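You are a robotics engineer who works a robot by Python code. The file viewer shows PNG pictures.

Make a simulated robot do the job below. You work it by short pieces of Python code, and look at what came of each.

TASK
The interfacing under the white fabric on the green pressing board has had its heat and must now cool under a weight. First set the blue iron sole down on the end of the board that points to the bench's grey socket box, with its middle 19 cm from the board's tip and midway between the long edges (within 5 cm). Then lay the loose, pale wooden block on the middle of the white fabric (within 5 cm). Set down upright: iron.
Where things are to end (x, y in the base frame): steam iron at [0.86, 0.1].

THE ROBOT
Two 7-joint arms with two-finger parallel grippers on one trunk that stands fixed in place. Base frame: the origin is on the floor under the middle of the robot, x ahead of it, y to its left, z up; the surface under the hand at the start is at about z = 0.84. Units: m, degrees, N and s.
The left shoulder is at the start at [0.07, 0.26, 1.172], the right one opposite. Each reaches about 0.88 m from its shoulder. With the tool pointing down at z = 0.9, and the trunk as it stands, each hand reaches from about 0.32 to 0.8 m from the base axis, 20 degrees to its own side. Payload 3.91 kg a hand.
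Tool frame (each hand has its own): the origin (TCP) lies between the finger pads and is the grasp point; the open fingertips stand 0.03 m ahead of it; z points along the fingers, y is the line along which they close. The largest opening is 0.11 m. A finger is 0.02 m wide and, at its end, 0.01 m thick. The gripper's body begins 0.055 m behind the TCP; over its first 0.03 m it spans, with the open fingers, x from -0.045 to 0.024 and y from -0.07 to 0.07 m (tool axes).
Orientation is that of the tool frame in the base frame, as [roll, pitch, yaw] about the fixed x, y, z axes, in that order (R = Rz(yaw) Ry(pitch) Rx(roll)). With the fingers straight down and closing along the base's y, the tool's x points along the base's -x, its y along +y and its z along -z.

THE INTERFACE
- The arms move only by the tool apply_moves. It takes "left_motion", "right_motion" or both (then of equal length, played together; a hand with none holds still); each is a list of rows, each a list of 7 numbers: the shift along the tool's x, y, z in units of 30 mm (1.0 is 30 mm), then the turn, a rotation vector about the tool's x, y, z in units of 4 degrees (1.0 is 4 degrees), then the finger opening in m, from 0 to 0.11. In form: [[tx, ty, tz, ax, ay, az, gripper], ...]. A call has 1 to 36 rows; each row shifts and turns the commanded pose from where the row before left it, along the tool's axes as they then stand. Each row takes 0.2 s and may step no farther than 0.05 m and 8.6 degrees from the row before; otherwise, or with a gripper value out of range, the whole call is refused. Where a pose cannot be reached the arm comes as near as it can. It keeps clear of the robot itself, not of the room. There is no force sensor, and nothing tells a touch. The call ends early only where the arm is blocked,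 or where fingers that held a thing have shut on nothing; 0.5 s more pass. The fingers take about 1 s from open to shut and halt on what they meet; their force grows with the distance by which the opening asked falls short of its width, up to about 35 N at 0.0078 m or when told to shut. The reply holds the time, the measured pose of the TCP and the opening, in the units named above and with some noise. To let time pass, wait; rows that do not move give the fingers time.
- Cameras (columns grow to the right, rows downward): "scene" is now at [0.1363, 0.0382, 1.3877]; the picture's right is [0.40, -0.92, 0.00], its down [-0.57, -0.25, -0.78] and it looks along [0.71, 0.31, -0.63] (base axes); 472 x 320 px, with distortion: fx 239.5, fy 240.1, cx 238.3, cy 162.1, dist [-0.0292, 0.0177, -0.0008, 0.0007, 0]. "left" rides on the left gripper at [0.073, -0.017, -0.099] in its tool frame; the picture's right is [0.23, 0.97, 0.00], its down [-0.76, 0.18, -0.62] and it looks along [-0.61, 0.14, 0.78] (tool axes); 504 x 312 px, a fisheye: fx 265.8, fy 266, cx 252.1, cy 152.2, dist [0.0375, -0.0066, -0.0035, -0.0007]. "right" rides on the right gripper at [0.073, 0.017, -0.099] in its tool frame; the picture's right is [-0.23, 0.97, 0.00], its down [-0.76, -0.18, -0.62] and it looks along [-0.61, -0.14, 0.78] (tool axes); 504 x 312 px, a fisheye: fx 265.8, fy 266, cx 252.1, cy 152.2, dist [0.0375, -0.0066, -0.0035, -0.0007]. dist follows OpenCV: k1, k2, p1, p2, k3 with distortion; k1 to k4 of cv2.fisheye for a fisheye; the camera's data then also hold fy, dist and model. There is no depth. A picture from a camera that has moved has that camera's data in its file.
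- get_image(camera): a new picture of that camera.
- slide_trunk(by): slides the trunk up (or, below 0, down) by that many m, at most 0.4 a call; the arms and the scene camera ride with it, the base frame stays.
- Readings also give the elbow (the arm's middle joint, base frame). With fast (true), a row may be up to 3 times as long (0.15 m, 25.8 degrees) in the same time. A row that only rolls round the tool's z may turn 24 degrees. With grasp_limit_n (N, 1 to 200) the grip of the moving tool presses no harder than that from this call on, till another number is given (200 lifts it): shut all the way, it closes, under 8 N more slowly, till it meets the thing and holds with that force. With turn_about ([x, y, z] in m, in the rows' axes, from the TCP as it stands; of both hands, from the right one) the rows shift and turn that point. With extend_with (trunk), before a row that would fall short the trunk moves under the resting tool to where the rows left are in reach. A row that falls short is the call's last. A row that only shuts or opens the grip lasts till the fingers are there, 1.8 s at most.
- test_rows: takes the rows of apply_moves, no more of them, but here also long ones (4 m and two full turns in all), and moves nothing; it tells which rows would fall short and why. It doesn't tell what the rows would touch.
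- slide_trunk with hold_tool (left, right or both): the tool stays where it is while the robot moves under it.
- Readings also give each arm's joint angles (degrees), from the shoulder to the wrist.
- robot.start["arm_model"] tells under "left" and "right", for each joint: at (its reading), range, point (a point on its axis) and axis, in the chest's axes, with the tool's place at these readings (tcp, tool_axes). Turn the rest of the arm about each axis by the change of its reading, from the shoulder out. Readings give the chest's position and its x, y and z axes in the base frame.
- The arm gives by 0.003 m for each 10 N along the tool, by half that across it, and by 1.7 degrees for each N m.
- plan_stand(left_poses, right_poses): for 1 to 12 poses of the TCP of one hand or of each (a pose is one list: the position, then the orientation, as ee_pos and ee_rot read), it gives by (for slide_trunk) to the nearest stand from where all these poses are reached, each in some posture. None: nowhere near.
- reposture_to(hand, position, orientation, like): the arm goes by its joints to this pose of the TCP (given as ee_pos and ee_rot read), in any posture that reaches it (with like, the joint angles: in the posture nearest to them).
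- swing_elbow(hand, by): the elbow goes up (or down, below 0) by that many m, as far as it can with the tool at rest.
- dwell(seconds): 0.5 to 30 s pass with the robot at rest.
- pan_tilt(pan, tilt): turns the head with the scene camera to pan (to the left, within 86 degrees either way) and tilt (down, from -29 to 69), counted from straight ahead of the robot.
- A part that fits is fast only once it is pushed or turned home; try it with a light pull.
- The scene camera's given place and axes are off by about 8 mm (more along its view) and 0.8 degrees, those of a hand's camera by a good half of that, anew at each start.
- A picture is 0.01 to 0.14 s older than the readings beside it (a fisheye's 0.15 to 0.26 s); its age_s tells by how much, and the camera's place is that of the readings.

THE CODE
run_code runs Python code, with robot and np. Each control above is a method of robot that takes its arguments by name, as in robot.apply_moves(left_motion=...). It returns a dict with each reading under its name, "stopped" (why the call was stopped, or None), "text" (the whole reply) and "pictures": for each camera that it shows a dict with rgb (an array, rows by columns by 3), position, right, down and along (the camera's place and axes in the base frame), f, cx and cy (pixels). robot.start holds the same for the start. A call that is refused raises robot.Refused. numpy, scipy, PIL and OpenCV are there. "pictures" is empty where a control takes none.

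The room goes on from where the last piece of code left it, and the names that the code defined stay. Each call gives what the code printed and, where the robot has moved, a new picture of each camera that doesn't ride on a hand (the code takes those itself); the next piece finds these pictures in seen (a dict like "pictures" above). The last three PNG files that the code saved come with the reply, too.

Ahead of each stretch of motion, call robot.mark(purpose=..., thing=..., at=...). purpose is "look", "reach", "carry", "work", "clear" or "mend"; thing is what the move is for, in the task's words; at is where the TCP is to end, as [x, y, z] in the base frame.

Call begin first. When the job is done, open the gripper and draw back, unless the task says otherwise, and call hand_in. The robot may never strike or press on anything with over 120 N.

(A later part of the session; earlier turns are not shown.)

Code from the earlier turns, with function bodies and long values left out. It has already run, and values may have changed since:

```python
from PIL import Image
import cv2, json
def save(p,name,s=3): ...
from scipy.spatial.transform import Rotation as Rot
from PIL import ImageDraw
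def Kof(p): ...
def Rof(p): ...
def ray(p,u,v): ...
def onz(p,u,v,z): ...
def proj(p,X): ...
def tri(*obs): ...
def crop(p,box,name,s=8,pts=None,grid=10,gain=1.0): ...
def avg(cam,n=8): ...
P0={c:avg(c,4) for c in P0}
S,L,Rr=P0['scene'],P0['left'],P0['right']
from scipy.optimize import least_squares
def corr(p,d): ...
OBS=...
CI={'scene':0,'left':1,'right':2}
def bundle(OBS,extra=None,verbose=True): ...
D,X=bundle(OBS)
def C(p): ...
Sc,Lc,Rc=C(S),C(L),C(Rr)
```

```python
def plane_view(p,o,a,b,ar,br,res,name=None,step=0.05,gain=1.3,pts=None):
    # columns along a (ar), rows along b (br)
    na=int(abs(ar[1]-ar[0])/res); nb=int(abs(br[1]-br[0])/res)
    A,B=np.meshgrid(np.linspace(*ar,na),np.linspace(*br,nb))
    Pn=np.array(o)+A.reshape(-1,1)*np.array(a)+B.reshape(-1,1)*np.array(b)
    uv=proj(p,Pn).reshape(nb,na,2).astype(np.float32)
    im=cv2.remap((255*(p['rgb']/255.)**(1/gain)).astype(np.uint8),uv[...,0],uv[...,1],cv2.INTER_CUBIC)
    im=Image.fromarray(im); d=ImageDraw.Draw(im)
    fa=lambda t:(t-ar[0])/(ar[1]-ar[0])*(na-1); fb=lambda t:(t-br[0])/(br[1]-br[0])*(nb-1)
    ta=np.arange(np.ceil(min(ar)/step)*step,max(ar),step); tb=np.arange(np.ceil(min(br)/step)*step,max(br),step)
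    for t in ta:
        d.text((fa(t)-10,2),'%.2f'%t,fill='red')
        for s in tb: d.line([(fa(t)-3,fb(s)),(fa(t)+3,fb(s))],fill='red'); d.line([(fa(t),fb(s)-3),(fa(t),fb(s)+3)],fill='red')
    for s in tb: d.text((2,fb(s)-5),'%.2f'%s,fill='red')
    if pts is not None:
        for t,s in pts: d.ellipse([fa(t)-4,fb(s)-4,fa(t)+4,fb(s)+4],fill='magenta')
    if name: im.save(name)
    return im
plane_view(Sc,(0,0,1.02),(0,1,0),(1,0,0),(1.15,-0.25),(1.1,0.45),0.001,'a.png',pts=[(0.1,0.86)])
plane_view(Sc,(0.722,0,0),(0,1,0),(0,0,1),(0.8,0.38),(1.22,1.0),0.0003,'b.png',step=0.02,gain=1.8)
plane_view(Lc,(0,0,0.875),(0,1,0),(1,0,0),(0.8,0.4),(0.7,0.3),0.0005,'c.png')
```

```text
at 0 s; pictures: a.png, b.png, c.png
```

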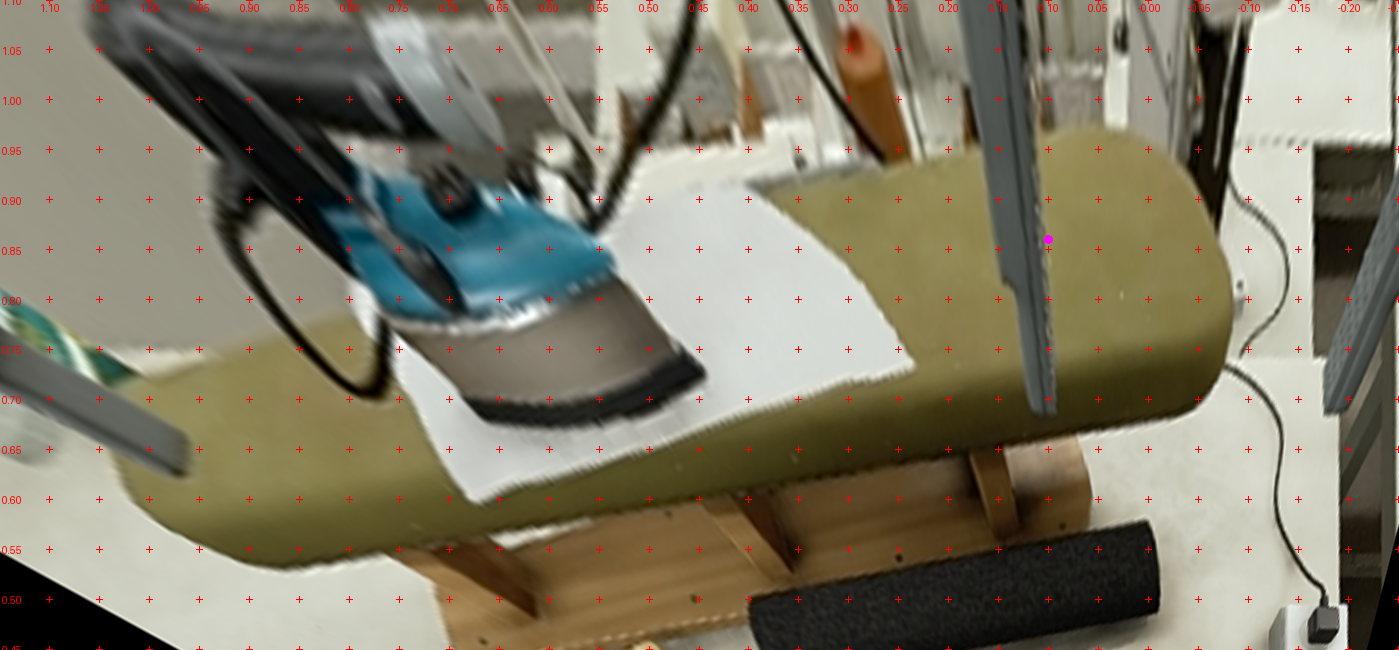

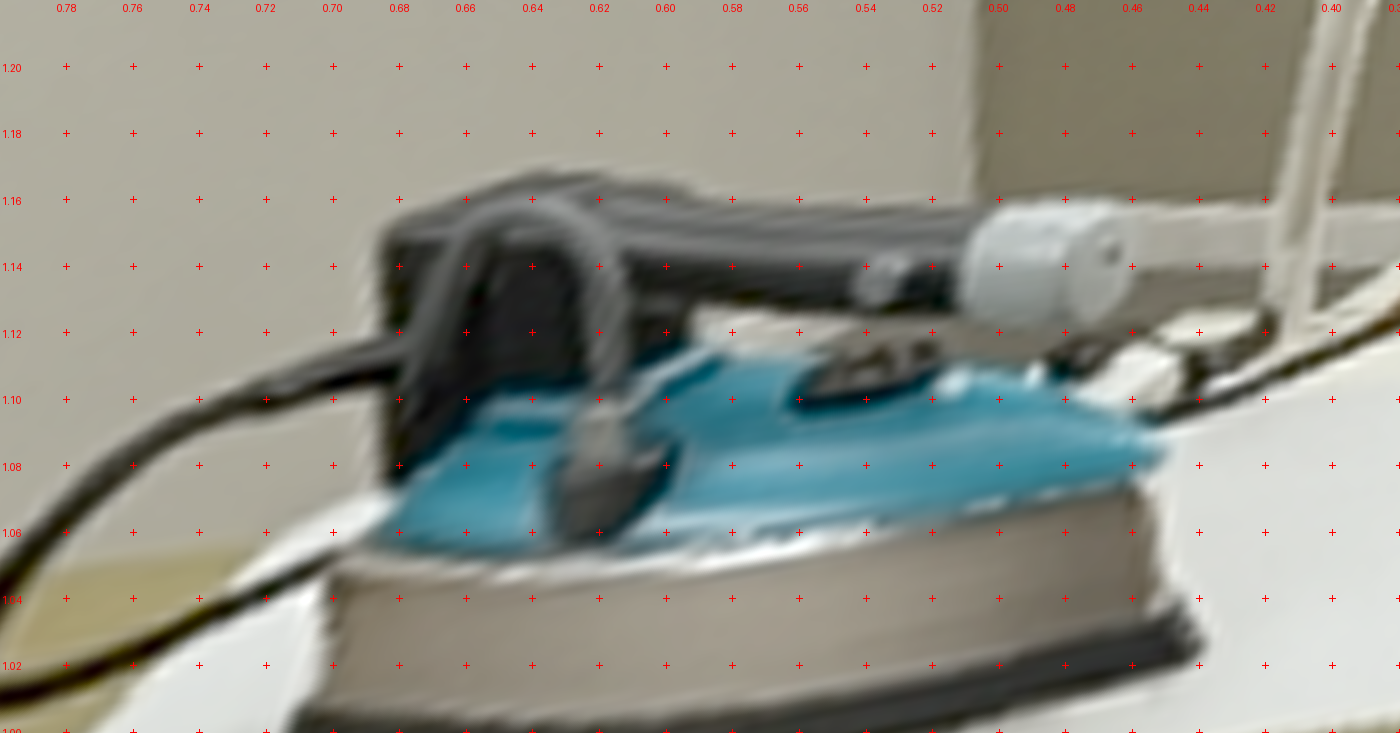

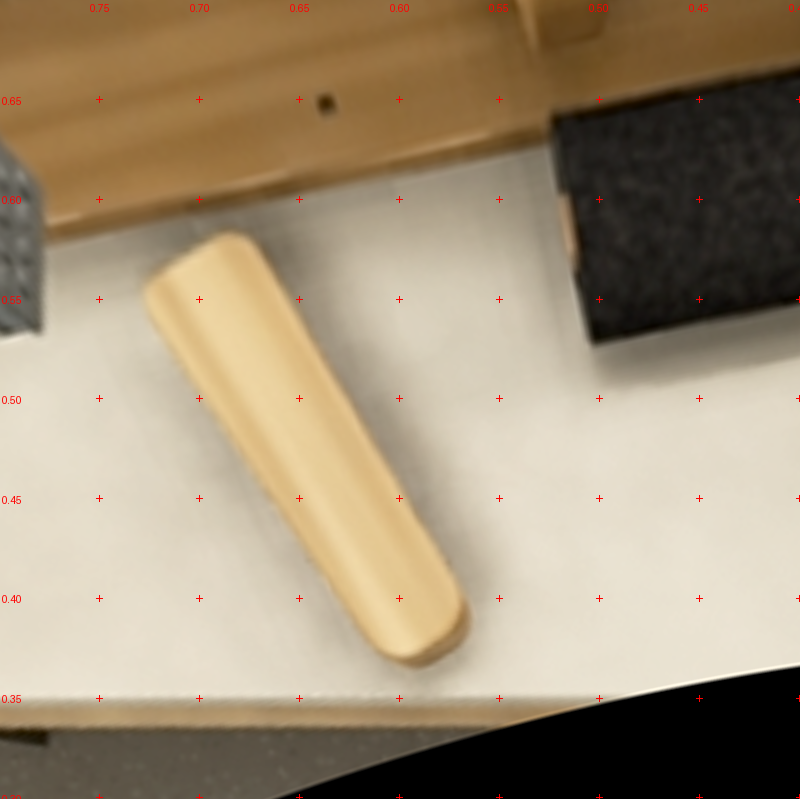

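```python
AM=robot.start['arm_model']['left']
q0=np.array(AM['at']); RG=np.array(AM['range'])
def fk(q,chz=1.1706,full=False):
    T=np.eye(4); pts=[]
    for i in range(7):
        a=np.array(AM['axis'][i]); a=a/np.linalg.norm(a); p=np.array(AM['point'][i])
        pts.append(T[:3,:3]@p+T[:3,3])
        R=Rot.from_rotvec(a*np.radians(q[i]-q0[i])).as_matrix()
        M=np.eye(4); M[:3,:3]=R; M[:3,3]=p-R@p; T=T@M
    off=np.array([0,0.0005,chz])
    pos=T[:3,:3]@np.array(AM['tcp'])+T[:3,3]+off; R=T[:3,:3]@np.array(AM['tool_axes']).T
    return (pos,R,np.array(pts)+off) if full else (pos,R)
for e in [2,5,10,15,20,25,30,40,50,60]:
    q=q0.copy(); q[3]=e; _,_,pp=fk(q,full=True); print(e,np.linalg.norm(pp[5]-pp[1]).round(4))
def Rz(a): return Rot.from_euler('z',a,degrees=True).as_matrix()
def Ry(a): return Rot.from_euler('y',a,degrees=True).as_matrix()
def Rx(a): return Rot.from_euler('x',a,degrees=True).as_matrix()
RD=np.diag([-1.,1,-1])
def Riron(tilt,yaw,side=1,lean=0):  # side=+1: tool x to +y (heel)
    return Rz(yaw)@Ry(-tilt)@Rx(lean)@Rz(-90*side)@RD
def eul(R): return Rot.from_matrix(R).as_euler('xyz',degrees=True)
def pose(p,R): return [float(v) for v in list(p)+list(eul(R))]
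print(Riron(40,0).round(2))
for side in (1,-1):
  for tilt in (25,30,35,40,45,50):
    R1=Riron(tilt,0,side);R2=Riron(tilt,5,side)
    a=np.array([0.722,0.548,1.141])-0.01*R1[:,2]; b=np.array([0.855,0.10,1.141])-0.01*R2[:,2]
    r=robot.plan_stand(left_poses=[pose(a,R1),pose(b,R2),pose(b+[0,0,.04],R2)])
    print(side,tilt,r['text'] if isinstance(r,dict) else r)
```

```text
2 0.6308
5 0.632
10 0.6329
15 0.6328
20 0.6315
25 0.6291
30 0.6255
40 0.6151
50 0.6003
60 0.5812
[[-0.    0.77  0.64]
 [ 1.    0.    0.  ]
 [-0.    0.64 -0.77]]
1 25 by: None
1 30 by: None
1 35 by: None
1 40 by: None
1 45 by: None
1 50 by: None
-1 25 by: None
-1 30 by: None
-1 35 by: None
-1 40 by: None
-1 45 by: None
-1 50 by: None
at 0 s; pictures: scene
```

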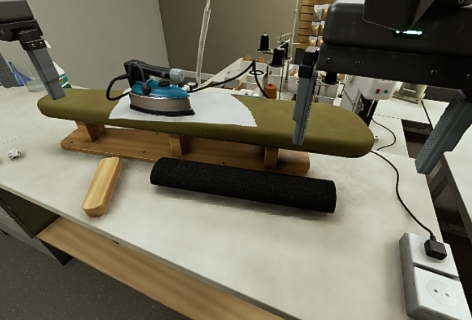

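```python
AX=np.array(AM['axis']);AX/=np.linalg.norm(AX,axis=1)[:,None];PT=np.array(AM['point']);TCP0=np.array(AM['tcp']);TA=np.array(AM['tool_axes']).T
KS=[np.array([[0,-a[2],a[1]],[a[2],0,-a[0]],[-a[1],a[0],0]]) for a in AX]
def fk(q,chz=1.1706,full=False):
    R=np.eye(3);t=np.array([0,0.0005,chz]);pts=[]
    for i in range(7):
        pts.append(R@PT[i]+t); th=np.radians(q[i]-q0[i]); K=KS[i]
        Ri=np.eye(3)+np.sin(th)*K+(1-np.cos(th))*K@K
        t=t+R@(PT[i]-Ri@PT[i]); R=R@Ri
    return (R@TCP0+t,R@TA,np.array(pts)) if full else (R@TCP0+t,R@TA)
rng=np.random.default_rng(0)
def ik(p,R,chz=None,seeds=6,qs=None,marg=3):
    best=None
    lo=np.r_[RG[:,0]+marg,0.9];hi=np.r_[RG[:,1]-marg,1.42]
    def f(x):
        pp,RR=fk(x[:7],x[7] if chz is None else chz); E=RR@R.T
        return np.r_[pp-p,0.5*Rot.from_matrix(E).as_rotvec()]
    for s in range(seeds):
        x0=np.clip(np.r_[qs,1.25],lo+1e-6,hi-1e-6) if (qs is not None and s==0) else rng.uniform(lo,hi)
        o=least_squares(f,x0,bounds=(lo,hi),x_scale=[30]*7+[.2],max_nfev=80)
        if best is None or o.cost<best.cost: best=o
        if best.cost<1e-9: break
    return best.x,np.sqrt(2*best.cost)
for side in (1,-1):
  for tilt in (30,40,50,60,70):
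    R1=Riron(tilt,0,side);R2=Riron(tilt,0,side)
    a=np.array([0.722,0.548,1.141])-0.01*R1[:,2]; b=np.array([0.85,0.10,1.141])-0.01*R2[:,2]
    x1,e1=ik(a,R1);x2,e2=ik(b,R2)
    print(side,tilt,x1.round(2),round(e1,4),x2.round(2),round(e2,4), robot.plan_stand(left_poses=[pose(a,R1)])['text'],robot.plan_stand(left_poses=[pose(b,R2)])['text'])
```

```text
1 30 [ 92.03  45.14 -75.    40.79 -71.68  -8.38  -8.3    1.32] 0.0 [ 8.525e+01 -1.261e+01 -8.590e+00  1.039e+01  1.000e-02 -6.632e+01
 -7.478e+01  1.310e+00] 0.0075 by: 0.1 by: None
1 40 [ 93.58  52.43 -70.53  56.34 -69.26 -11.76  -2.02   1.25] 0.0 [ 86.68  -6.96 -51.79  11.94 -42.91 -40.16 -15.01   1.34] 0.0 by: 0.1 by: None
1 50 [103.71   5.91  79.41  58.68  80.68 -37.67 122.09   1.18] 0.0 [ 75.53   1.81 -41.8   45.23 -36.25 -58.55 -19.52   1.29] 0.0 by: 0.1 by: 0.1
1 60 [ 45.84  48.94  -9.68  75.64 -53.07 -31.78 -26.93   1.32] 0.0 [ 82.48   9.16 -74.16  54.33 -35.98 -46.    10.42   1.3 ] 0.0 by: 0.0 by: 0.0
1 70 [133.63  20.38 143.94  82.38  43.71 -19.19  73.27   1.16] 0.0 [126.53 -20.   135.65  26.84  29.53  24.57 144.53   0.93] 0.0 by: 0.0 by: 0.0
-1 30 [ 72.45  40.86 -27.63  36.81 -73.27 -39.33 150.45   1.38] 0.0 [ 8.5250e+01 -1.2610e+01 -8.5900e+00  1.0390e+01  1.0000e-02 -6.6320e+01
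  1.0522e+02  1.3100e+00] 0.0074 by: 0.1 by: None
-1 40 [ 68.92  52.17 -53.69  58.23 -57.31 -18.28 168.91   1.4 ] 0.0 [  98.21  -11.76 -142.82   21.66  -40.34   22.26 -120.85    1.32] 0.0 by: 0.1 by: None
-1 50 [  89.38   20.08    8.01   52.69   62.99 -101.29    8.31    1.06] 0.0 [  93.93    1.25  -70.11   34.47  -54.54  -36.14 -167.2     1.23] 0.0 by: 0.1 by: 0.1
-1 60 [ -43.53  126.07   29.11   80.99  -17.92    0.67 -147.48    1.17] 0.0 [ 107.8     2.49 -121.75   54.16  -40.13  -17.53 -123.95    1.23] 0.0 by: 0.0 by: 0.0
-1 70 [ 56.74  62.6  -36.05  83.76 -37.36 -21.7  168.99   1.24] 0.0 [ 69.11  -6.71 -23.49  63.34  15.21 -64.42  99.78   1.14] 0.0 by: 0.0 by: 0.0
at 0 s; pictures: scene
```

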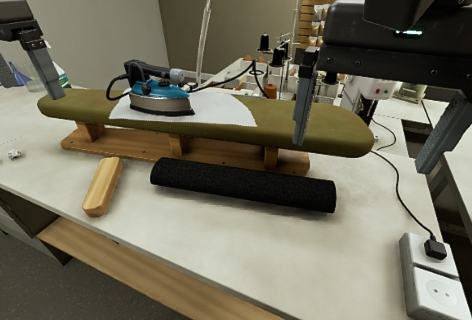

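```python
def Rblock(tilt,az):  # tool leans outward along azimuth az, closing axis level
    return Rz(az)@Ry(-tilt)@RD
for tilt in (38,42,45,48):
  for yaw in (0,10):
    for tx in (0.845,0.86):
        R2=Riron(tilt,yaw,1); b=np.array([tx,0.10,1.141])-0.01*R2[:,2]
        x2,e2=ik(b,R2,chz=1.32,seeds=3,qs=[80,0,-45,40,-40,-50,-15])
        print(tilt,yaw,tx,x2[:7].round(0),round(e2,4),robot.plan_stand(left_poses=[pose(b,R2)])['text'])
for tilt in (25,35,45):
    Rb=Rblock(tilt,30); pb=np.array([0.475,0.647,0.875])
    print('pick',tilt,ik(pb,Rb,chz=1.32),robot.plan_stand(left_poses=[pose(pb,Rb)])['text'])
    for az in (-60,-45,30,60,75,90):
        Rb=Rblock(tilt,az); pb=np.array([0.76,0.49,1.06])
        x2,e2=ik(pb,Rb,chz=1.32,seeds=4)
        print('  place',az,x2[:7].round(0),round(e2,4),robot.plan_stand(left_poses=[pose(pb,Rb)])['text'])
```

```text
38 0 0.845 [ 96. -17. 125.  16.  43.  27. 159.] 0.0 by: None
38 0 0.86 [ 86. -10. -25.   8. -21. -54. -49.] 0.0 by: None
38 10 0.845 [ 80.  -4. -37.  31. -41. -65. -13.] 0.0145 by: None
38 10 0.86 [ 84. -14. -20.  10.   0. -60. -58.] 0.0024 by: None
42 0 0.845 [ 79.  -1. -40.  35. -44. -57. -17.] 0.0045 by: None
42 0 0.86 [ 81.  -5. -35.  24. -32. -55. -32.] 0.0 by: None
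42 10 0.845 [  86.  -20.   11.    5.   40.  -42. -105.] 0.0069 by: None
42 10 0.86 [ 94. -18. 136.  14.  25.  38. 153.] 0.0 by: None
45 0 0.845 [ 78.   1. -44.  38. -42. -55. -14.] 0.0007 by: 0.1
45 0 0.86 [ 80.  -2. -44.  28. -37. -51. -21.] 0.0 by: None
45 10 0.845 [ 78.  -2. -46.  37. -39. -62.  -7.] 0.0052 by: None
45 10 0.86 [ 93. -20. 119.  15.  34.  29. 169.] 0.0007 by: None
48 0 0.845 [ 77.   2. -48.  42. -40. -54. -12.] 0.0022 by: 0.1
48 0 0.86 [ 78.   1. -48.  38. -38. -52. -15.] 0.0051 by: None
48 10 0.845 [  93.   -6. -100.   27.  -53.  -22.   39.] 0.0 by: 0.1
48 10 0.86 [ 75.  -5. -40.  35. -18. -63. -30.] 0.0 by: None
pick 25 (array([  9.64726715,  43.06332844,  19.50769976,  74.1959573 ,
       -63.83862661, -53.27806754,  73.27881079,   1.4175559 ]), np.float64(0.007986103421800879)) by: 0.0
  place -60 [  89.   26. -144.   14.  -29.   69.   65.] 0.0376 by: None
  place -45 [ 78.  22.  29.  10.   0. -80. -74.] 0.0091 by: None
  place 30 [ 86.  23. -60.   7. -61. -32.  89.] 0.0 by: 0.0
  place 60 [ 72.  21. -18.  27. -30. -80.  80.] 0.0 by: None
  place 75 [ 78.  14. -20.  10.   0. -78.  67.] 0.001 by: None
  place 90 [ 78.  14. -22.  10.   0. -83.  82.] 0.0193 by: None
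pick 35 (array([ 1.95667918e-02,  6.07702648e+01, -7.50455249e+00,  8.57065322e+01,
       -3.94307521e+01, -3.72959358e+01,  9.22678113e+01,  1.21882483e+00]), np.float64(3.25178713421092e-08)) by: 0.0
  place -60 [  85.   30. -142.   10.    0.   75.   88.] 0.0282 by: None
  place -45 [ 77.  26.  36.   5. -18. -74. -63.] 0.006 by: None
  place 30 [ 80.  35. -72.  44. -60. -33. 114.] 0.0 by: 0.0
  place 60 [ 71.  24. -34.  34. -44. -75. 103.] 0.0 by: 0.0
  place 75 [ 69.  16. -29.  29.   7. -84.  68.] 0.0 by: None
  place 90 [ 77.  12. -33.  10.   0. -82.  87.] 0.0163 by: None
pick 45 (array([ 17.56095034,   5.64918308,  63.03311013,  89.32407963,
       -26.64201181, -62.21536735,  -8.8134137 ,   1.09189727]), np.float64(2.562014311291779e-11)) by: 0.0
  place -60 [ 75.  25.  53.  10.   0. -87. -96.] 0.0306 by: None
  place -45 [ 73.  25.  51.  12. -12. -77. -75.] 0.0 by: None
  place 30 [ 49.  11.   4.  64.  28. -68. -10.] 0.0018 by: 0.0
  place 60 [ 58.  26. -33.  56. -13. -85.  79.] 0.009 by: 0.0
  place 75 [ 84.   8. 115.   5.  39.  57. -61.] 0.0 by: None
  place 90 [ 76.  11. -44.  10.   0. -82.  92.] 0.0159 by: None
at 0 s; pictures: scene
```

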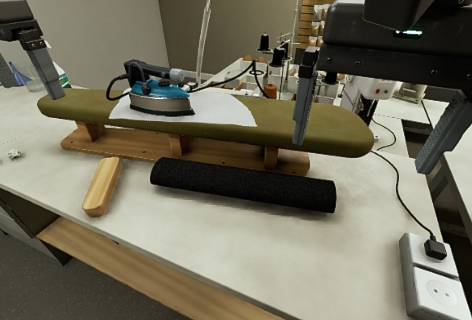

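```python
robot.mark(purpose="reach",thing="blue iron",at=[0.715,0.548,1.148])
r=robot.slide_trunk(by=0.13); print(r['text'])
def snap(cams=('scene','left'),n=4):
    o={}
    for c in cams:
        robot.get_image(camera=c)
        o[c]=avg(c,n); o[c]['cam']=c
    return o
P1=snap(('scene','left','right'))
save(P1['left'],'a.png'); save(P1['right'],'b.png'); crop(P1['scene'],(100,80,280,175),'c.png',8,gain=1.5)
```

```text
time: 2.2
left_ee_pos: [0.3713, 0.5101, 1.3832]
left_ee_rot: [180.0, 0.1, -179.9]
left_finger_gap: 0.1102
left_joint angles: [-3.1, 146.7, 5.2, 97.1, -79.0, 55.8, 107.4]
left_elbow: [0.1178, 0.4677, 1.6162]
right_ee_pos: [0.387, 0.0103, 1.3937]
right_ee_rot: [-180.0, 0.0, -180.0]
right_finger_gap: 0.1101
right_joint angles: [154.1, -1.5, -108.6, 92.2, -64.2, 63.2, -172.1]
right_elbow: [0.2423, -0.2218, 1.6396]
trunk travel left (down, up): [-0.812, 0.128]
chest position: [0.0003, 0.0004, 1.3021]
chest axes: [[1.0, 0.0, -0.0003], [0.0, 1.0, -0.0004], [0.0003, 0.0004, 1.0]]
head pan, tilt: [23.8, 38.7]
at 2 s; pictures: scene, a.png, b.png, c.png
```

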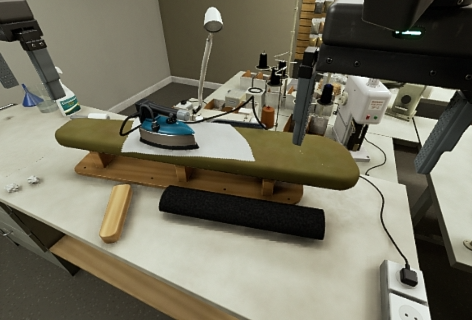

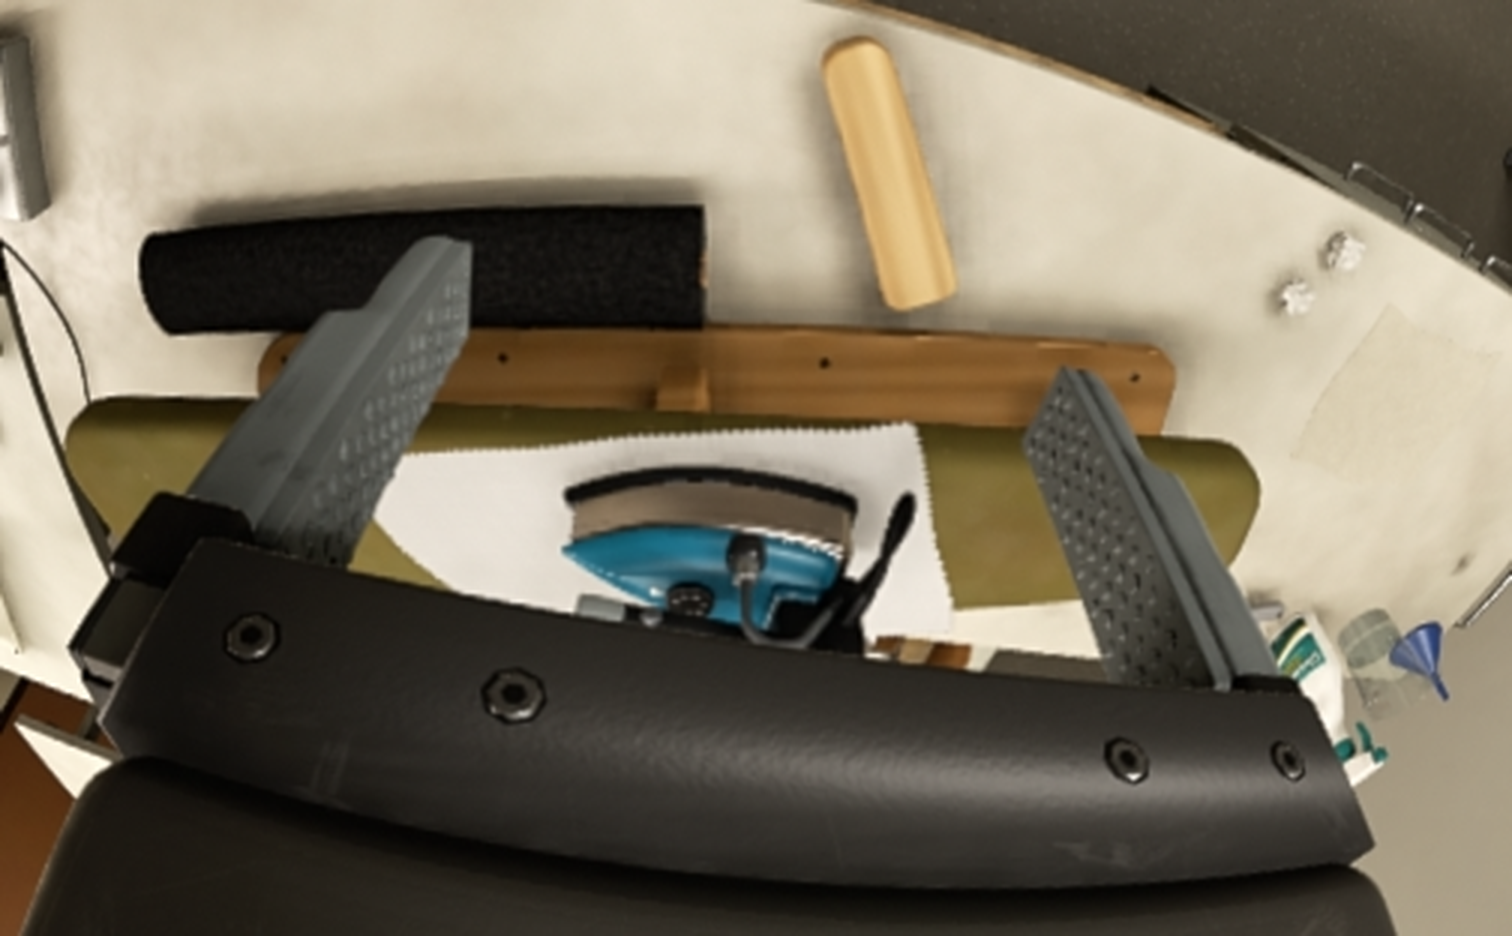

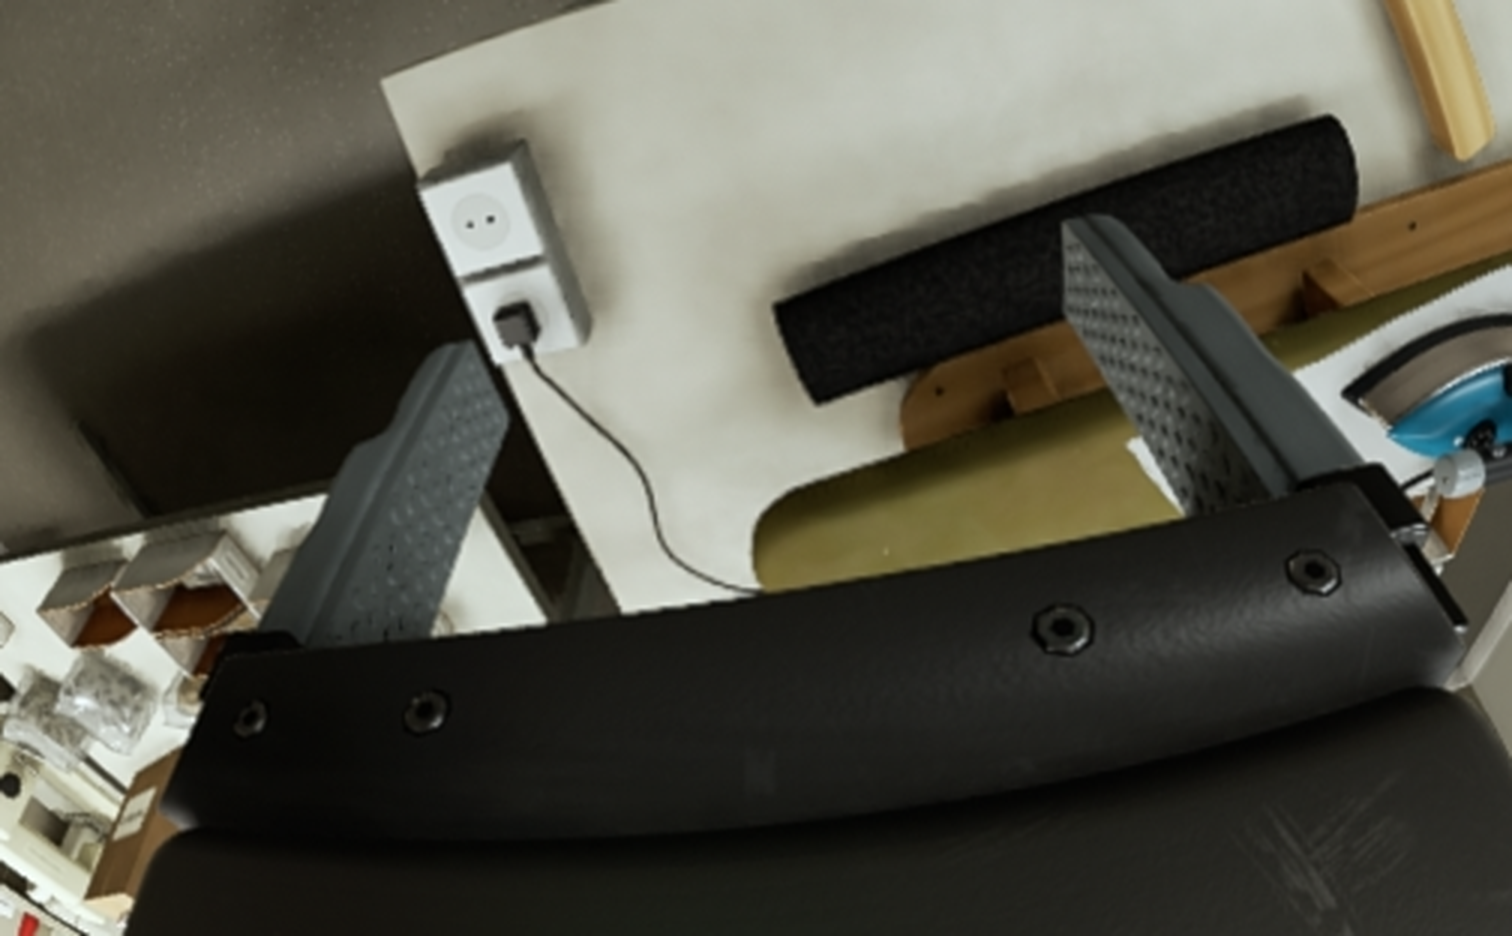

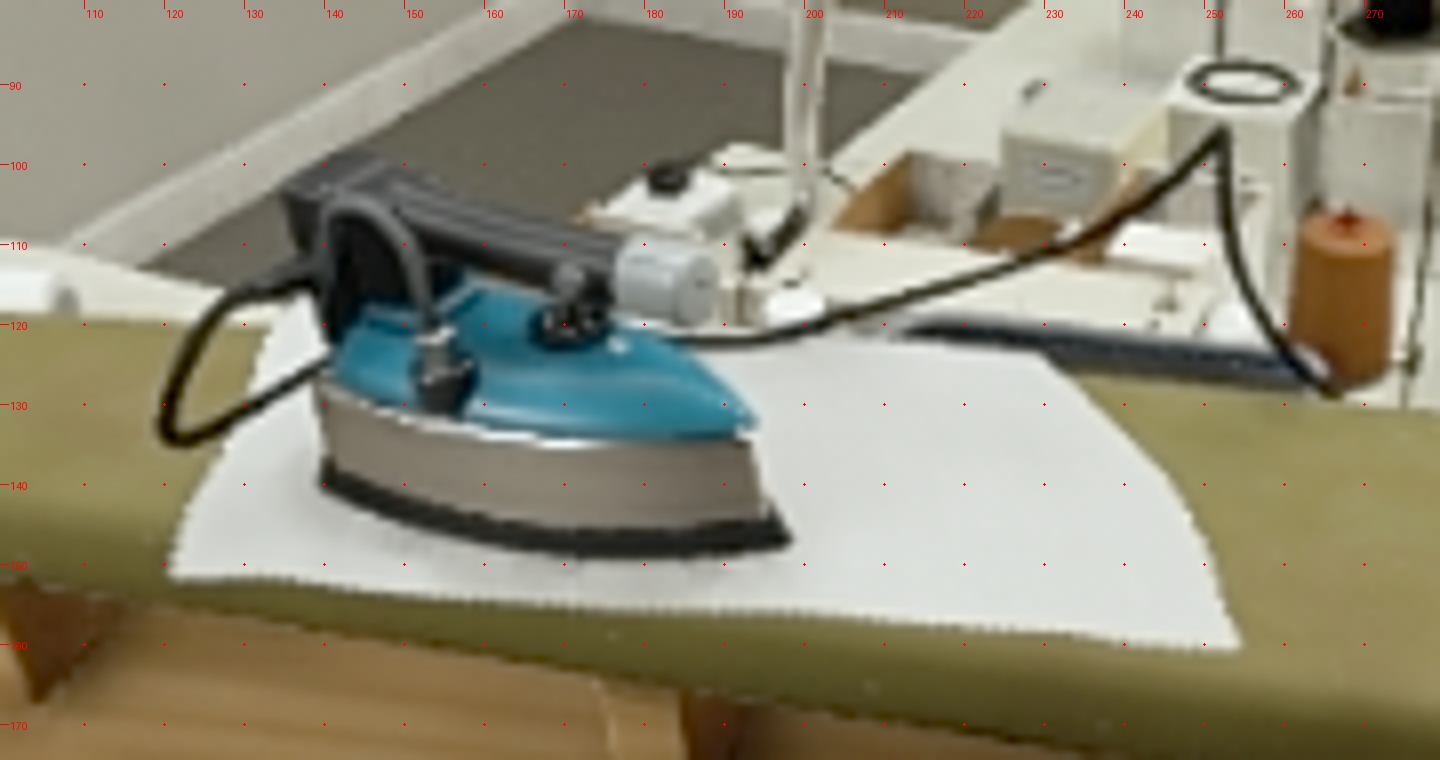

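```python
S1,L1,R1=P1['scene'],P1['left'],P1['right']
crop(L1,(175,135,325,225),'a.png',10,gain=1.7)
crop(R1,(435,85,504,185),'b.png',10,gain=1.7)
crop(S1,(125,92,205,155),'c.png',14,gain=1.9,grid=5)
```

```text
at 2 s; pictures: a.png, b.png, c.png
```

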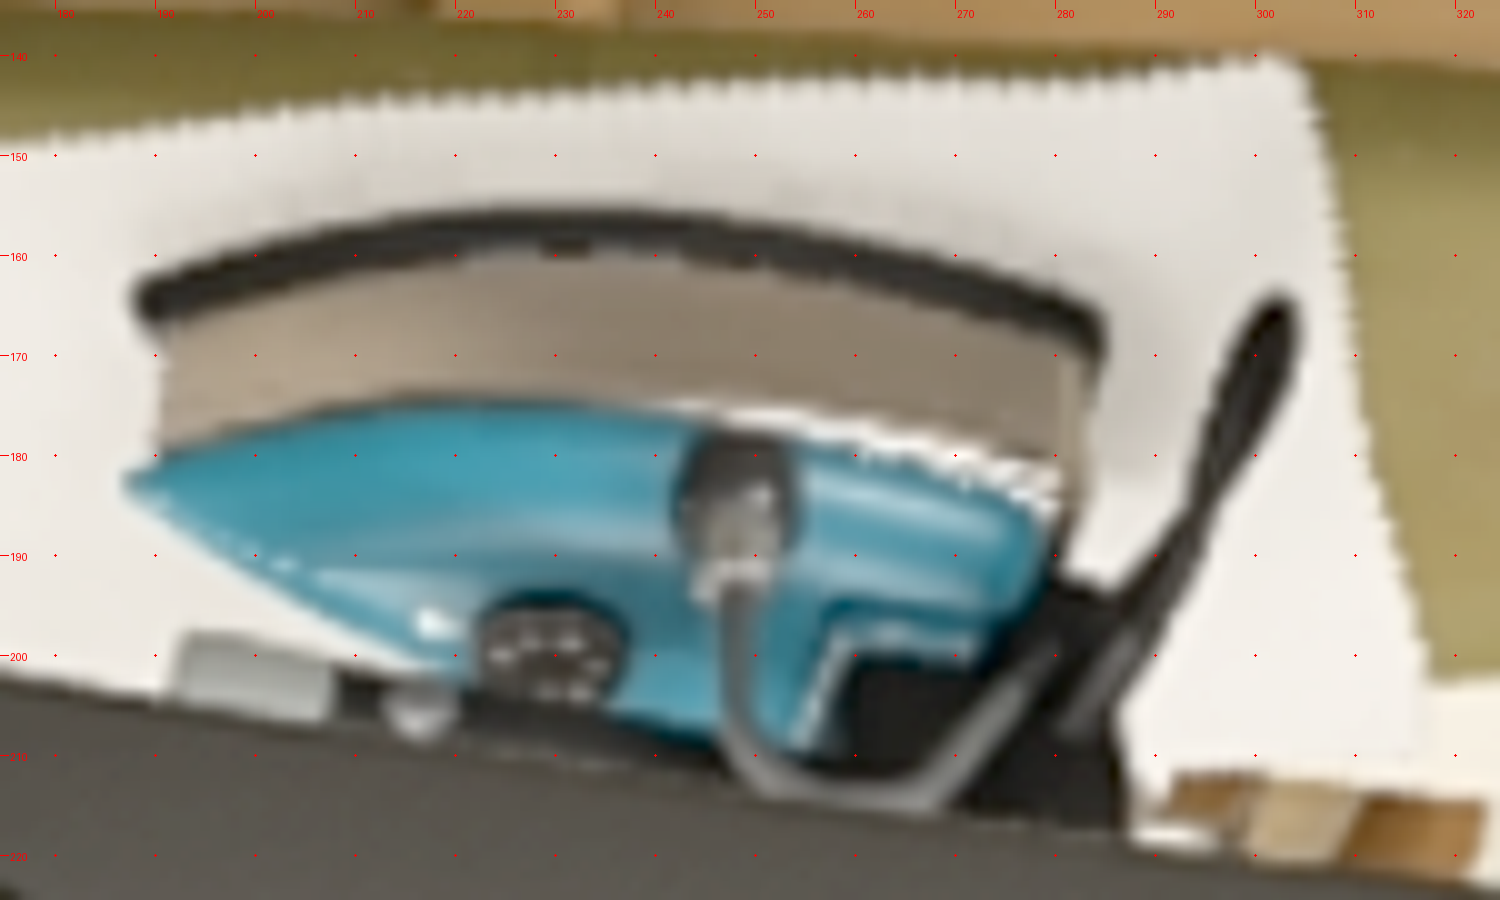

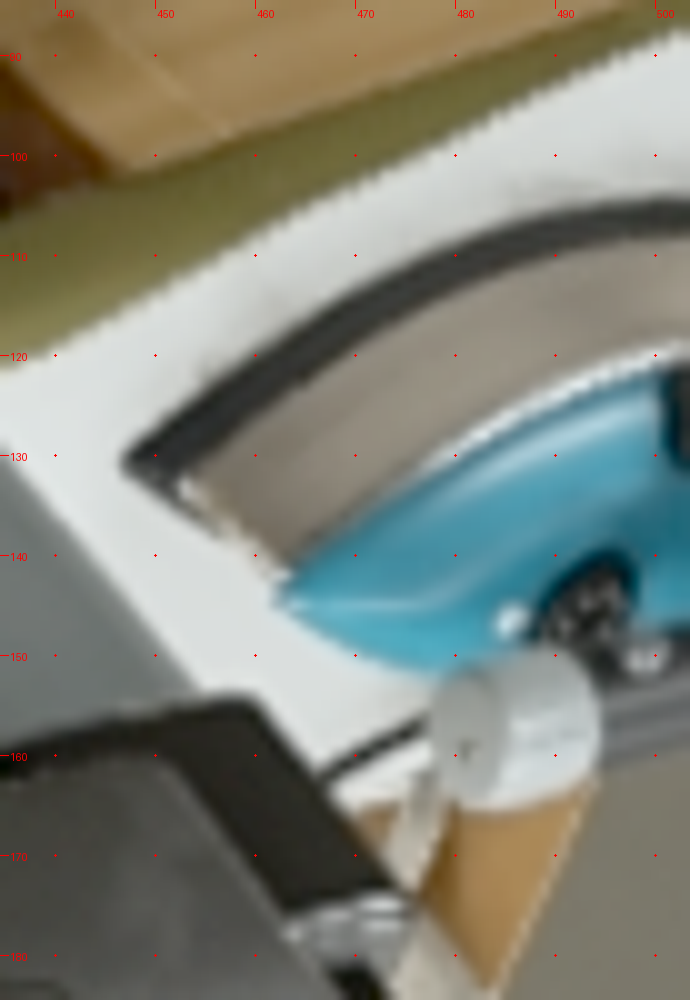

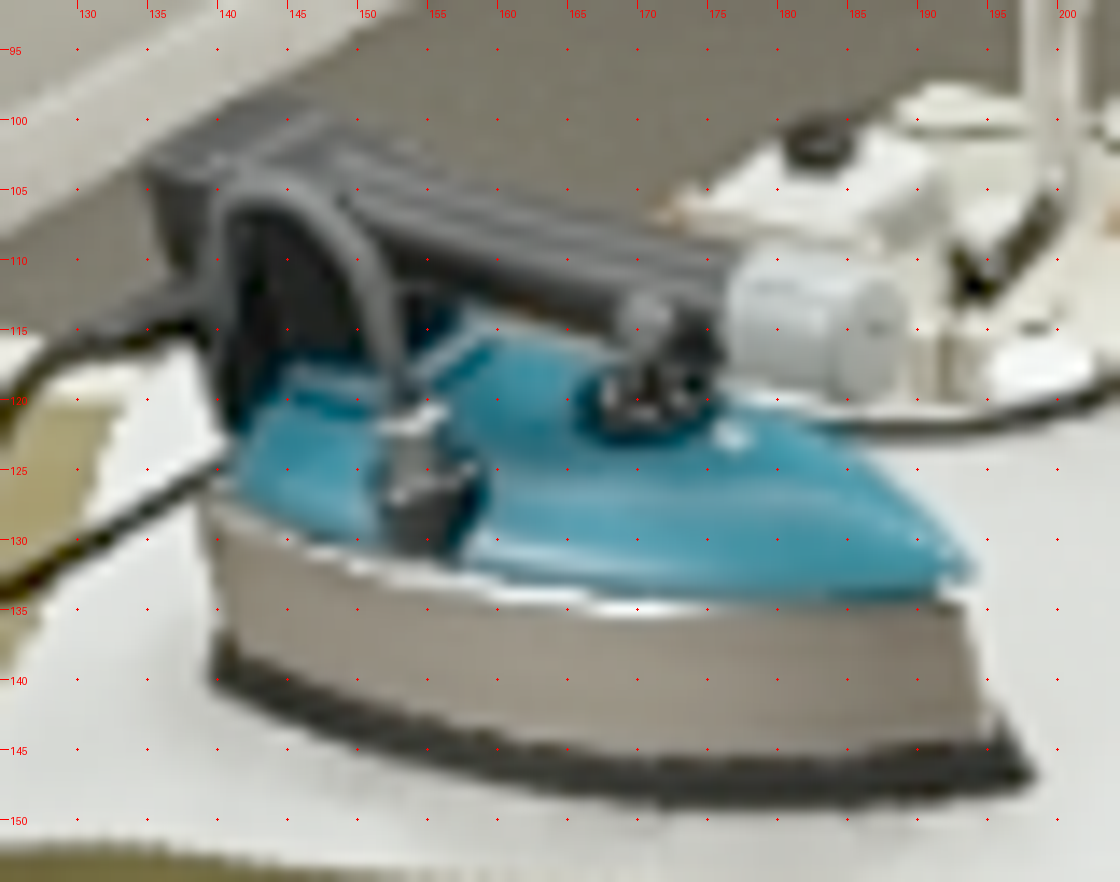

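```python
def refine(p,u,v,dark=True,r=2):
    g=cv2.GaussianBlur(p['rgb'].astype(np.float32).mean(2),(0,0),0.7); u0,v0=int(round(u)),int(round(v))
    w=g[v0-r:v0+r+1,u0-r:u0+r+1]*(-1 if dark else 1); i,j=np.unravel_index(w.argmax(),w.shape); u0+=j-r; v0+=i-r
    w=g[v0-2:v0+3,u0-2:u0+3]*(-1 if dark else 1); w=np.clip(w-np.median(w),0,None); yy,xx=np.mgrid[-2:3,-2:3]
    return (p,u0+(w*xx).sum()/w.sum(),v0+(w*yy).sum()/w.sum())
for n,ps,dk in [('screw1',[S1,L1],1),('screw2',[S1,L1,R1],1),('screw3',[S1,L1],1),('screw4',[S1,R1],1),('hole1',[R1],1),('hole2',[R1],1),('speck4',[S1,R1],0)]:
    for p in ps:
        u,v=proj(C(p),X[n])[0]; OBS[n].append(refine(p,u,v,dk))
OBS['toe']+=[(S1,198.6,147.3),(L1,187.5,163.5),(R1,446.4,130.5)]
OBS['bluetip']+=[(S1,194.3,132.3),(L1,186.6,182.5),(R1,461.6,144.8)]
OBS['heelN']+=[(S1,139.3,140.4),(L1,284.6,165.6)]
OBS['fabNL']+=[(S1,120.4,151.6),(L1,304.5,140.3)]
OBS['button']=[(S,162.7,74),(S1,170.6,114.7),(L1,216.6,205.6),(R1,498.8,149.7)]
OBS['lamp']=[(S,170.6,85),(S1,176.7,122.5),(L1,217.5,196.7),(R1,485.7,146.6)]
OBS['dialtop']=[(S,163.6,81.6),(S1,170.7,119.4),(L1,229.6,201.3),(R1,493.3,146.2)]
OBS['capend']=[(S,181.7,74.3),(S1,187.1,114.9),(R1,481,159.3)]
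OBS['hosebase']=[(S,144,82.5),(S1,152.8,120.8),(L1,248.2,193.5)]
OBS['hosemid']=[(S,141.8,71.5),(S1,150.6,111.5),(L1,248.3,208)]
OBS['hosetop']=[(S,133.5,62.5),(S1,143.5,104.6),(L1,260,214.5)]
OBS['mast']=[(S,253.3,59.8),(S1,252,95.6)]
OBS['fabNR']=[(S,256.8,126),(S1,254.8,160.5),(R1,375,147.5)]
D,X=bundle(OBS)
```

```text
[[-0.25 -2.53 12.27  0.17 -0.61 -0.3 ]
 [ 0.44 -1.5   0.5   0.16  0.1  -0.05]
 [-0.89  0.7  -2.49  0.17 -0.19  0.17]]
screw1 [0.6002 0.9483 0.8577] [[0.1, 0.3], [-0.5, 0.0], [0.0, 0.1], [0.6, 0.1]]
screw2 [0.6621 0.6411 0.8575] [[0.1, 0.4], [-0.3, -0.0], [0.2, -0.0], [-0.0, -0.0], [0.3, 0.4], [-0.0, -0.2]]
screw3 [0.7212 0.3449 0.8574] [[-0.1, 0.2], [-0.1, 0.1], [0.0, 0.1], [0.1, 0.1]]
screw4 [0.7696 0.1077 0.8571] [[-0.1, 0.1], [0.2, 0.1], [-0.4, -0.0], [0.1, 0.1], [0.1, 0.1]]
fabNL [0.5989 0.6799 1.0205] [[-0.1, 0.0], [-0.3, -0.2], [0.0, -0.2], [0.3, 0.2]]
heelN [0.6723 0.6574 1.0271] [[-0.1, -0.2], [-0.4, -0.1], [0.2, 0.0], [0.5, -0.0]]
toe [0.7192 0.437  1.0269] [[-0.1, 0.3], [0.2, -0.2], [-0.1, 0.2], [-0.2, 0.4], [-0.1, 0.2]]
bluetip [0.7188 0.4465 1.0867] [[0.4, 0.3], [0.1, 0.1], [-0.1, -0.0], [-0.0, 0.4], [0.1, -0.4]]
speck [0.6822 0.3811 0.9922] [[-0.2, 0.2], [-0.0, 0.1], [-0.0, 0.0]]
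speck2 [0.6604 0.4941 1.0018] [[0.1, 0.1], [0.1, -0.0], [-0.0, 0.1]]
speck4 [0.8081 0.0283 1.0194] [[-0.4, 0.4], [-0.1, -0.0], [0.1, -0.3], [-0.2, 0.2]]
hole1 [ 0.4922 -0.2384  0.887 ] [[0.1, -0.0], [0.1, -0.1], [-0.0, 0.1]]
hole2 [ 0.4909 -0.2563  0.8889] [[0.2, -0.0], [0.2, -0.1], [0.1, -0.0]]
sockc [ 0.4516 -0.2051  0.8831] [[-0.3, 0.0], [-0.4, 0.1]]
paper [0.4648 1.0801 0.8552] [[-0.0, 0.0], [-0.0, 0.0]]
button [0.7012 0.5163 1.1479] [[0.2, -0.4], [-0.0, -0.6], [0.2, -0.5], [-0.3, -0.0]]
lamp [0.7259 0.5168 1.1049] [[-0.3, 0.1], [0.2, -0.1], [-0.0, 0.2], [-0.1, -0.2]]
dialtop [0.7285 0.5435 1.1094] [[-0.1, 0.6], [-0.1, -0.1], [-0.1, -0.0], [0.2, 0.3]]
capend [0.7183 0.4641 1.1475] [[-0.2, -0.0], [0.2, 0.0], [-0.1, 0.0]]
hosebase [0.6795 0.5743 1.1225] [[-0.0, -0.6], [0.6, -0.1], [0.3, -0.5]]
hosemid [0.6839 0.5763 1.1545] [[0.0, -1.1], [1.1, -0.3], [0.5, -1.0]]
hosetop [0.6767 0.5959 1.1757] [[-0.6, 0.3], [0.3, 0.3], [-0.2, 0.4]]
mast [0.9578 0.3323 1.1399] [[0.0, 0.0], [-0.0, -0.0]]
fabNR [0.7316 0.2336 1.0242] [[-0.3, -0.2], [-0.2, -0.0], [-0.5, 0.0]]
at 2 s; pictures: none, as the robot has not moved
```

```python
from scipy.spatial.transform import Slerp
from scipy.interpolate import PchipInterpolator
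def cur(n=3):
    rs=[robot.get_image(camera='scene') for i in range(n)]
    if 'left_ee_pos' not in rs[0]: rs=[last]
    p=np.mean([r['left_ee_pos'] for r in rs],0); R=Rot.from_euler('xyz',[r['left_ee_rot'] for r in rs],degrees=True).mean().as_matrix()
    return p,R
last=r
print(robot.get_image(camera='scene').keys())
def torows(start,poses):
    p,R=start; rows=[]
    for q,Q,g in poses:
        rows.append([float(v) for v in list(R.T@(q-p)/0.03)+list(np.degrees(Rot.from_matrix(R.T@Q).as_rotvec())/4)+[g]]); p,R=q,Q
    return rows
st=cur(); print(st)
H=np.array([0.729,0.550,1.144])
for tilt in (38,42,45,50):
  for yaw in (-5,5):
    Rg=Riron(tilt,-5);Rp=Riron(tilt,yaw)
    g=H-0.013*Rg[:,2]; e=np.array([0.858,0.106,1.144])-0.013*Rp[:,2]
    up=np.array([0,0,.04])
    ps=[(g-0.07*Rg[:,2],Rg,.05),(g,Rg,.05),(g+up,Rg,.05),(e+up,Rp,.05),(e-[0,0,.008],Rp,.05),(e-0.08*Rp[:,2],Rp,.05)]
    print(tilt,yaw,robot.test_rows(left_motion=torows(st,ps))['text'])
```

```text
dict_keys(['stopped', 'text', 'taken', 'pictures'])
(array([0.3713, 0.5101, 1.3832]), array([[-9.99996954e-01, -1.74532837e-03,  1.74532571e-03],
       [-1.74532571e-03,  9.99998477e-01,  3.04617110e-06],
       [-1.74532837e-03,  1.22464659e-16, -9.99998477e-01]]))
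38 -5 left hand would fall short: row 4, 5, 6 (row 4: joint 1, 2 at its end (1 is at the shoulder); short by 0.277 m and 0.0 degrees; another posture of the arm reaches the last pose; with extend_with the robot looks for a place from which the rows are in reach)
38 5 left hand would fall short: row 4, 5, 6 (row 4: joint 1, 2 at its end (1 is at the shoulder); short by 0.283 m and 6.0 degrees; another posture of the arm reaches the last pose; with extend_with the robot looks for a place from which the rows are in reach)
42 -5 left hand would fall short: row 4, 5, 6 (row 4: joint 1, 2 at its end (1 is at the shoulder); short by 0.254 m and 0.0 degrees; another posture of the arm reaches the last pose; with extend_with the robot looks for a place from which the rows are in reach)
42 5 left hand would fall short: row 4, 5, 6 (row 4: joint 1, 2 at its end (1 is at the shoulder); short by 0.263 m and 6.0 degrees; another posture of the arm reaches the last pose; with extend_with the robot looks for a place from which the rows are in reach)
45 -5 left hand would fall short: row 4, 5, 6 (row 4: joint 1, 2 at its end (1 is at the shoulder); short by 0.24 m and 0.0 degrees; another posture of the arm reaches the last pose; with extend_with the robot looks for a place from which the rows are in reach)
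45 5 left hand would fall short: row 4, 5, 6 (row 4: joint 1, 2 at its end (1 is at the shoulder); short by 0.25 m and 5.0 degrees; another posture of the arm reaches the last pose; with extend_with the robot looks for a place from which the rows are in reach)
50 -5 left hand would fall short: row 4, 5, 6 (row 4: joint 1, 2 at its end (1 is at the shoulder); short by 0.22 m and 0.0 degrees; another posture of the arm reaches the last pose; with extend_with the robot looks for a place from which the rows are in reach)
50 5 left hand would fall short: row 4, 5, 6 (row 4: joint 1, 2 at its end (1 is at the shoulder); short by 0.233 m and 5.0 degrees; another posture of the arm reaches the last pose; with extend_with the robot looks for a place from which the rows are in reach)
at 2 s; pictures: scene
```

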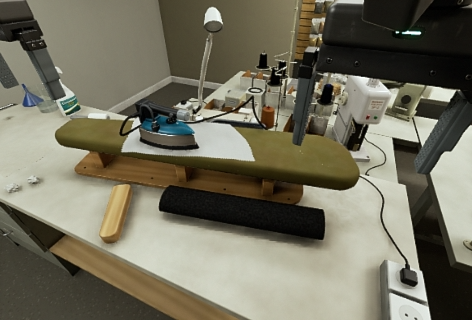

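```python
CHZ=1.301
def ikn(p,R,qs,chz=None,it=200,w=None,mid=0.0):
    chz=chz or CHZ; q=np.array(qs,float)
    for k in range(it):
        pp,RR=fk(q,chz); e=np.r_[p-pp,0.3*Rot.from_matrix(R@RR.T).as_rotvec()]
        if np.linalg.norm(e)<2e-5: break
        J=np.zeros((6,7))
        for i in range(7):
            d=q.copy(); d[i]+=0.01; p2,R2=fk(d,chz); J[:,i]=np.r_[p2-pp,0.3*Rot.from_matrix(R2@RR.T).as_rotvec()]/np.radians(0.01)
        dq=J.T@np.linalg.solve(J@J.T+2e-4*np.eye(6),e); q=np.clip(q+np.degrees(dq)*min(1,0.2/np.abs(dq).max()),RG[:,0]+2,RG[:,1]-2)
    return q,np.linalg.norm(e)
qn=np.array(last['left_joint angles'])
Rg=Riron(45,-5); pre=H-0.12*Rg[:,2]; print(pre)
for seed in ([40,60,-10,80,-50,-40,-20],[70,60,-45,75,-60,-25,-10],[100,60,-80,75,-65,-10,5]):
    q,e=ikn(pre,Rg,seed); print(q.round(0),e,'elbow',fk(q,CHZ,True)[2][3].round(3))
    for t in np.linspace(0,1,9):
        p,R,pp=fk(qn+(q-qn)*t,CHZ,True); print('   ',p.round(3),R[:,2].round(2),pp[3].round(2))
```

```text
[0.64447008 0.55739541 1.22885281]
[ 77.  61. -37.  75. -82. -19.  -3.] 1.9405693818701583e-05 elbow [0.268 0.584 1.281]
    [0.371 0.511 1.384] [ 0.  0. -1.] [0.12 0.47 1.62]
    [0.355 0.583 1.374] [ 0.19 -0.02 -0.98] [0.07 0.52 1.58]
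    [0.348 0.641 1.344] [ 0.34 -0.04 -0.94] [0.04 0.57 1.52]
    [0.357 0.68  1.3  ] [ 0.45 -0.05 -0.89] [0.03 0.61 1.45]
    [0.388 0.697 1.253] [ 0.53 -0.06 -0.85] [0.04 0.63 1.39]
    [0.438 0.692 1.213] [ 0.58 -0.08 -0.81] [0.08 0.64 1.33]
    [0.504 0.664 1.193] [ 0.63 -0.09 -0.78] [0.14 0.63 1.29]
    [0.576 0.618 1.197] [ 0.66 -0.09 -0.74] [0.2  0.62 1.27]
    [0.644 0.557 1.229] [ 0.7  -0.06 -0.71] [0.27 0.58 1.28]
[ 79.  63. -42.  76. -80. -17.  -2.] 8.072544396759111e-07 elbow [0.264 0.587 1.287]
    [0.371 0.511 1.384] [ 0.  0. -1.] [0.12 0.47 1.62]
    [0.354 0.584 1.374] [ 0.19 -0.02 -0.98] [0.07 0.52 1.58]
    [0.345 0.642 1.343] [ 0.34 -0.04 -0.94] [0.03 0.57 1.52]
    [0.354 0.681 1.298] [ 0.45 -0.05 -0.89] [0.02 0.61 1.45]
    [0.385 0.697 1.249] [ 0.52 -0.07 -0.85] [0.04 0.63 1.39]
    [0.436 0.691 1.21 ] [ 0.58 -0.09 -0.81] [0.08 0.64 1.33]
    [0.503 0.663 1.19 ] [ 0.62 -0.1  -0.78] [0.13 0.63 1.29]
    [0.575 0.617 1.195] [ 0.66 -0.09 -0.75] [0.2  0.62 1.28]
    [0.644 0.557 1.229] [ 0.7  -0.06 -0.71] [0.26 0.59 1.29]
[ 99.  68. -78.  80. -66.  -5.   5.] 9.422638344517272e-07 elbow [0.239 0.599 1.336]
    [0.371 0.511 1.384] [ 0.  0. -1.] [0.12 0.47 1.62]
    [0.34  0.592 1.372] [ 0.19 -0.04 -0.98] [0.05 0.52 1.58]
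    [0.321 0.653 1.33 ] [ 0.34 -0.07 -0.94] [0.01 0.57 1.52]
    [0.328 0.689 1.272] [ 0.44 -0.11 -0.89] [0.   0.6  1.45]
    [0.363 0.698 1.214] [ 0.51 -0.15 -0.84] [0.02 0.63 1.38]
    [0.423 0.683 1.173] [ 0.56 -0.17 -0.81] [0.06 0.64 1.33]
    [0.498 0.65  1.159] [ 0.6  -0.17 -0.78] [0.12 0.64 1.31]
    [0.576 0.605 1.178] [ 0.65 -0.14 -0.75] [0.18 0.62 1.31]
    [0.644 0.557 1.229] [ 0.7  -0.06 -0.71] [0.24 0.6  1.34]
at 2 s; pictures: none, as the robot has not moved
```

```python
robot.mark(purpose="reach",thing="blue iron",at=[float(v) for v in pre])
last=robot.reposture_to(hand='left',position=[float(v) for v in pre],orientation=[float(v) for v in eul(Rg)],like=[85,65,-52,77,-76,-13,0])
print(last['text'])
P2=snap(); L2=P2['left']; S2=P2['scene']
crop(L2,(0,0,504,312),'a.png',3,gain=1.5,grid=20)
```

```text
time: 5.8
left_ee_pos: [0.6438, 0.5575, 1.2292]
left_ee_rot: [135.0, 0.1, 85.1]
left_finger_gap: 0.1102
left_joint angles: [83.7, 64.6, -51.3, 77.4, -76.0, -13.5, 0.0]
left_elbow: [0.2538, 0.59, 1.3011]
right_ee_pos: [0.3866, 0.01, 1.3941]
right_ee_rot: [-180.0, 0.0, -180.0]
right_finger_gap: 0.1101
right_joint angles: [154.1, -1.5, -108.6, 92.2, -64.4, 63.1, -172.2]
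right_elbow: [0.2423, -0.2218, 1.6396]
trunk travel left (down, up): [-0.812, 0.128]
chest position: [0.0, 0.0004, 1.3022]
chest axes: [[1.0, 0.0, -0.0001], [0.0, 1.0, -0.0004], [0.0001, 0.0004, 1.0]]
head pan, tilt: [23.8, 38.7]
at 6 s; pictures: scene, a.png
```

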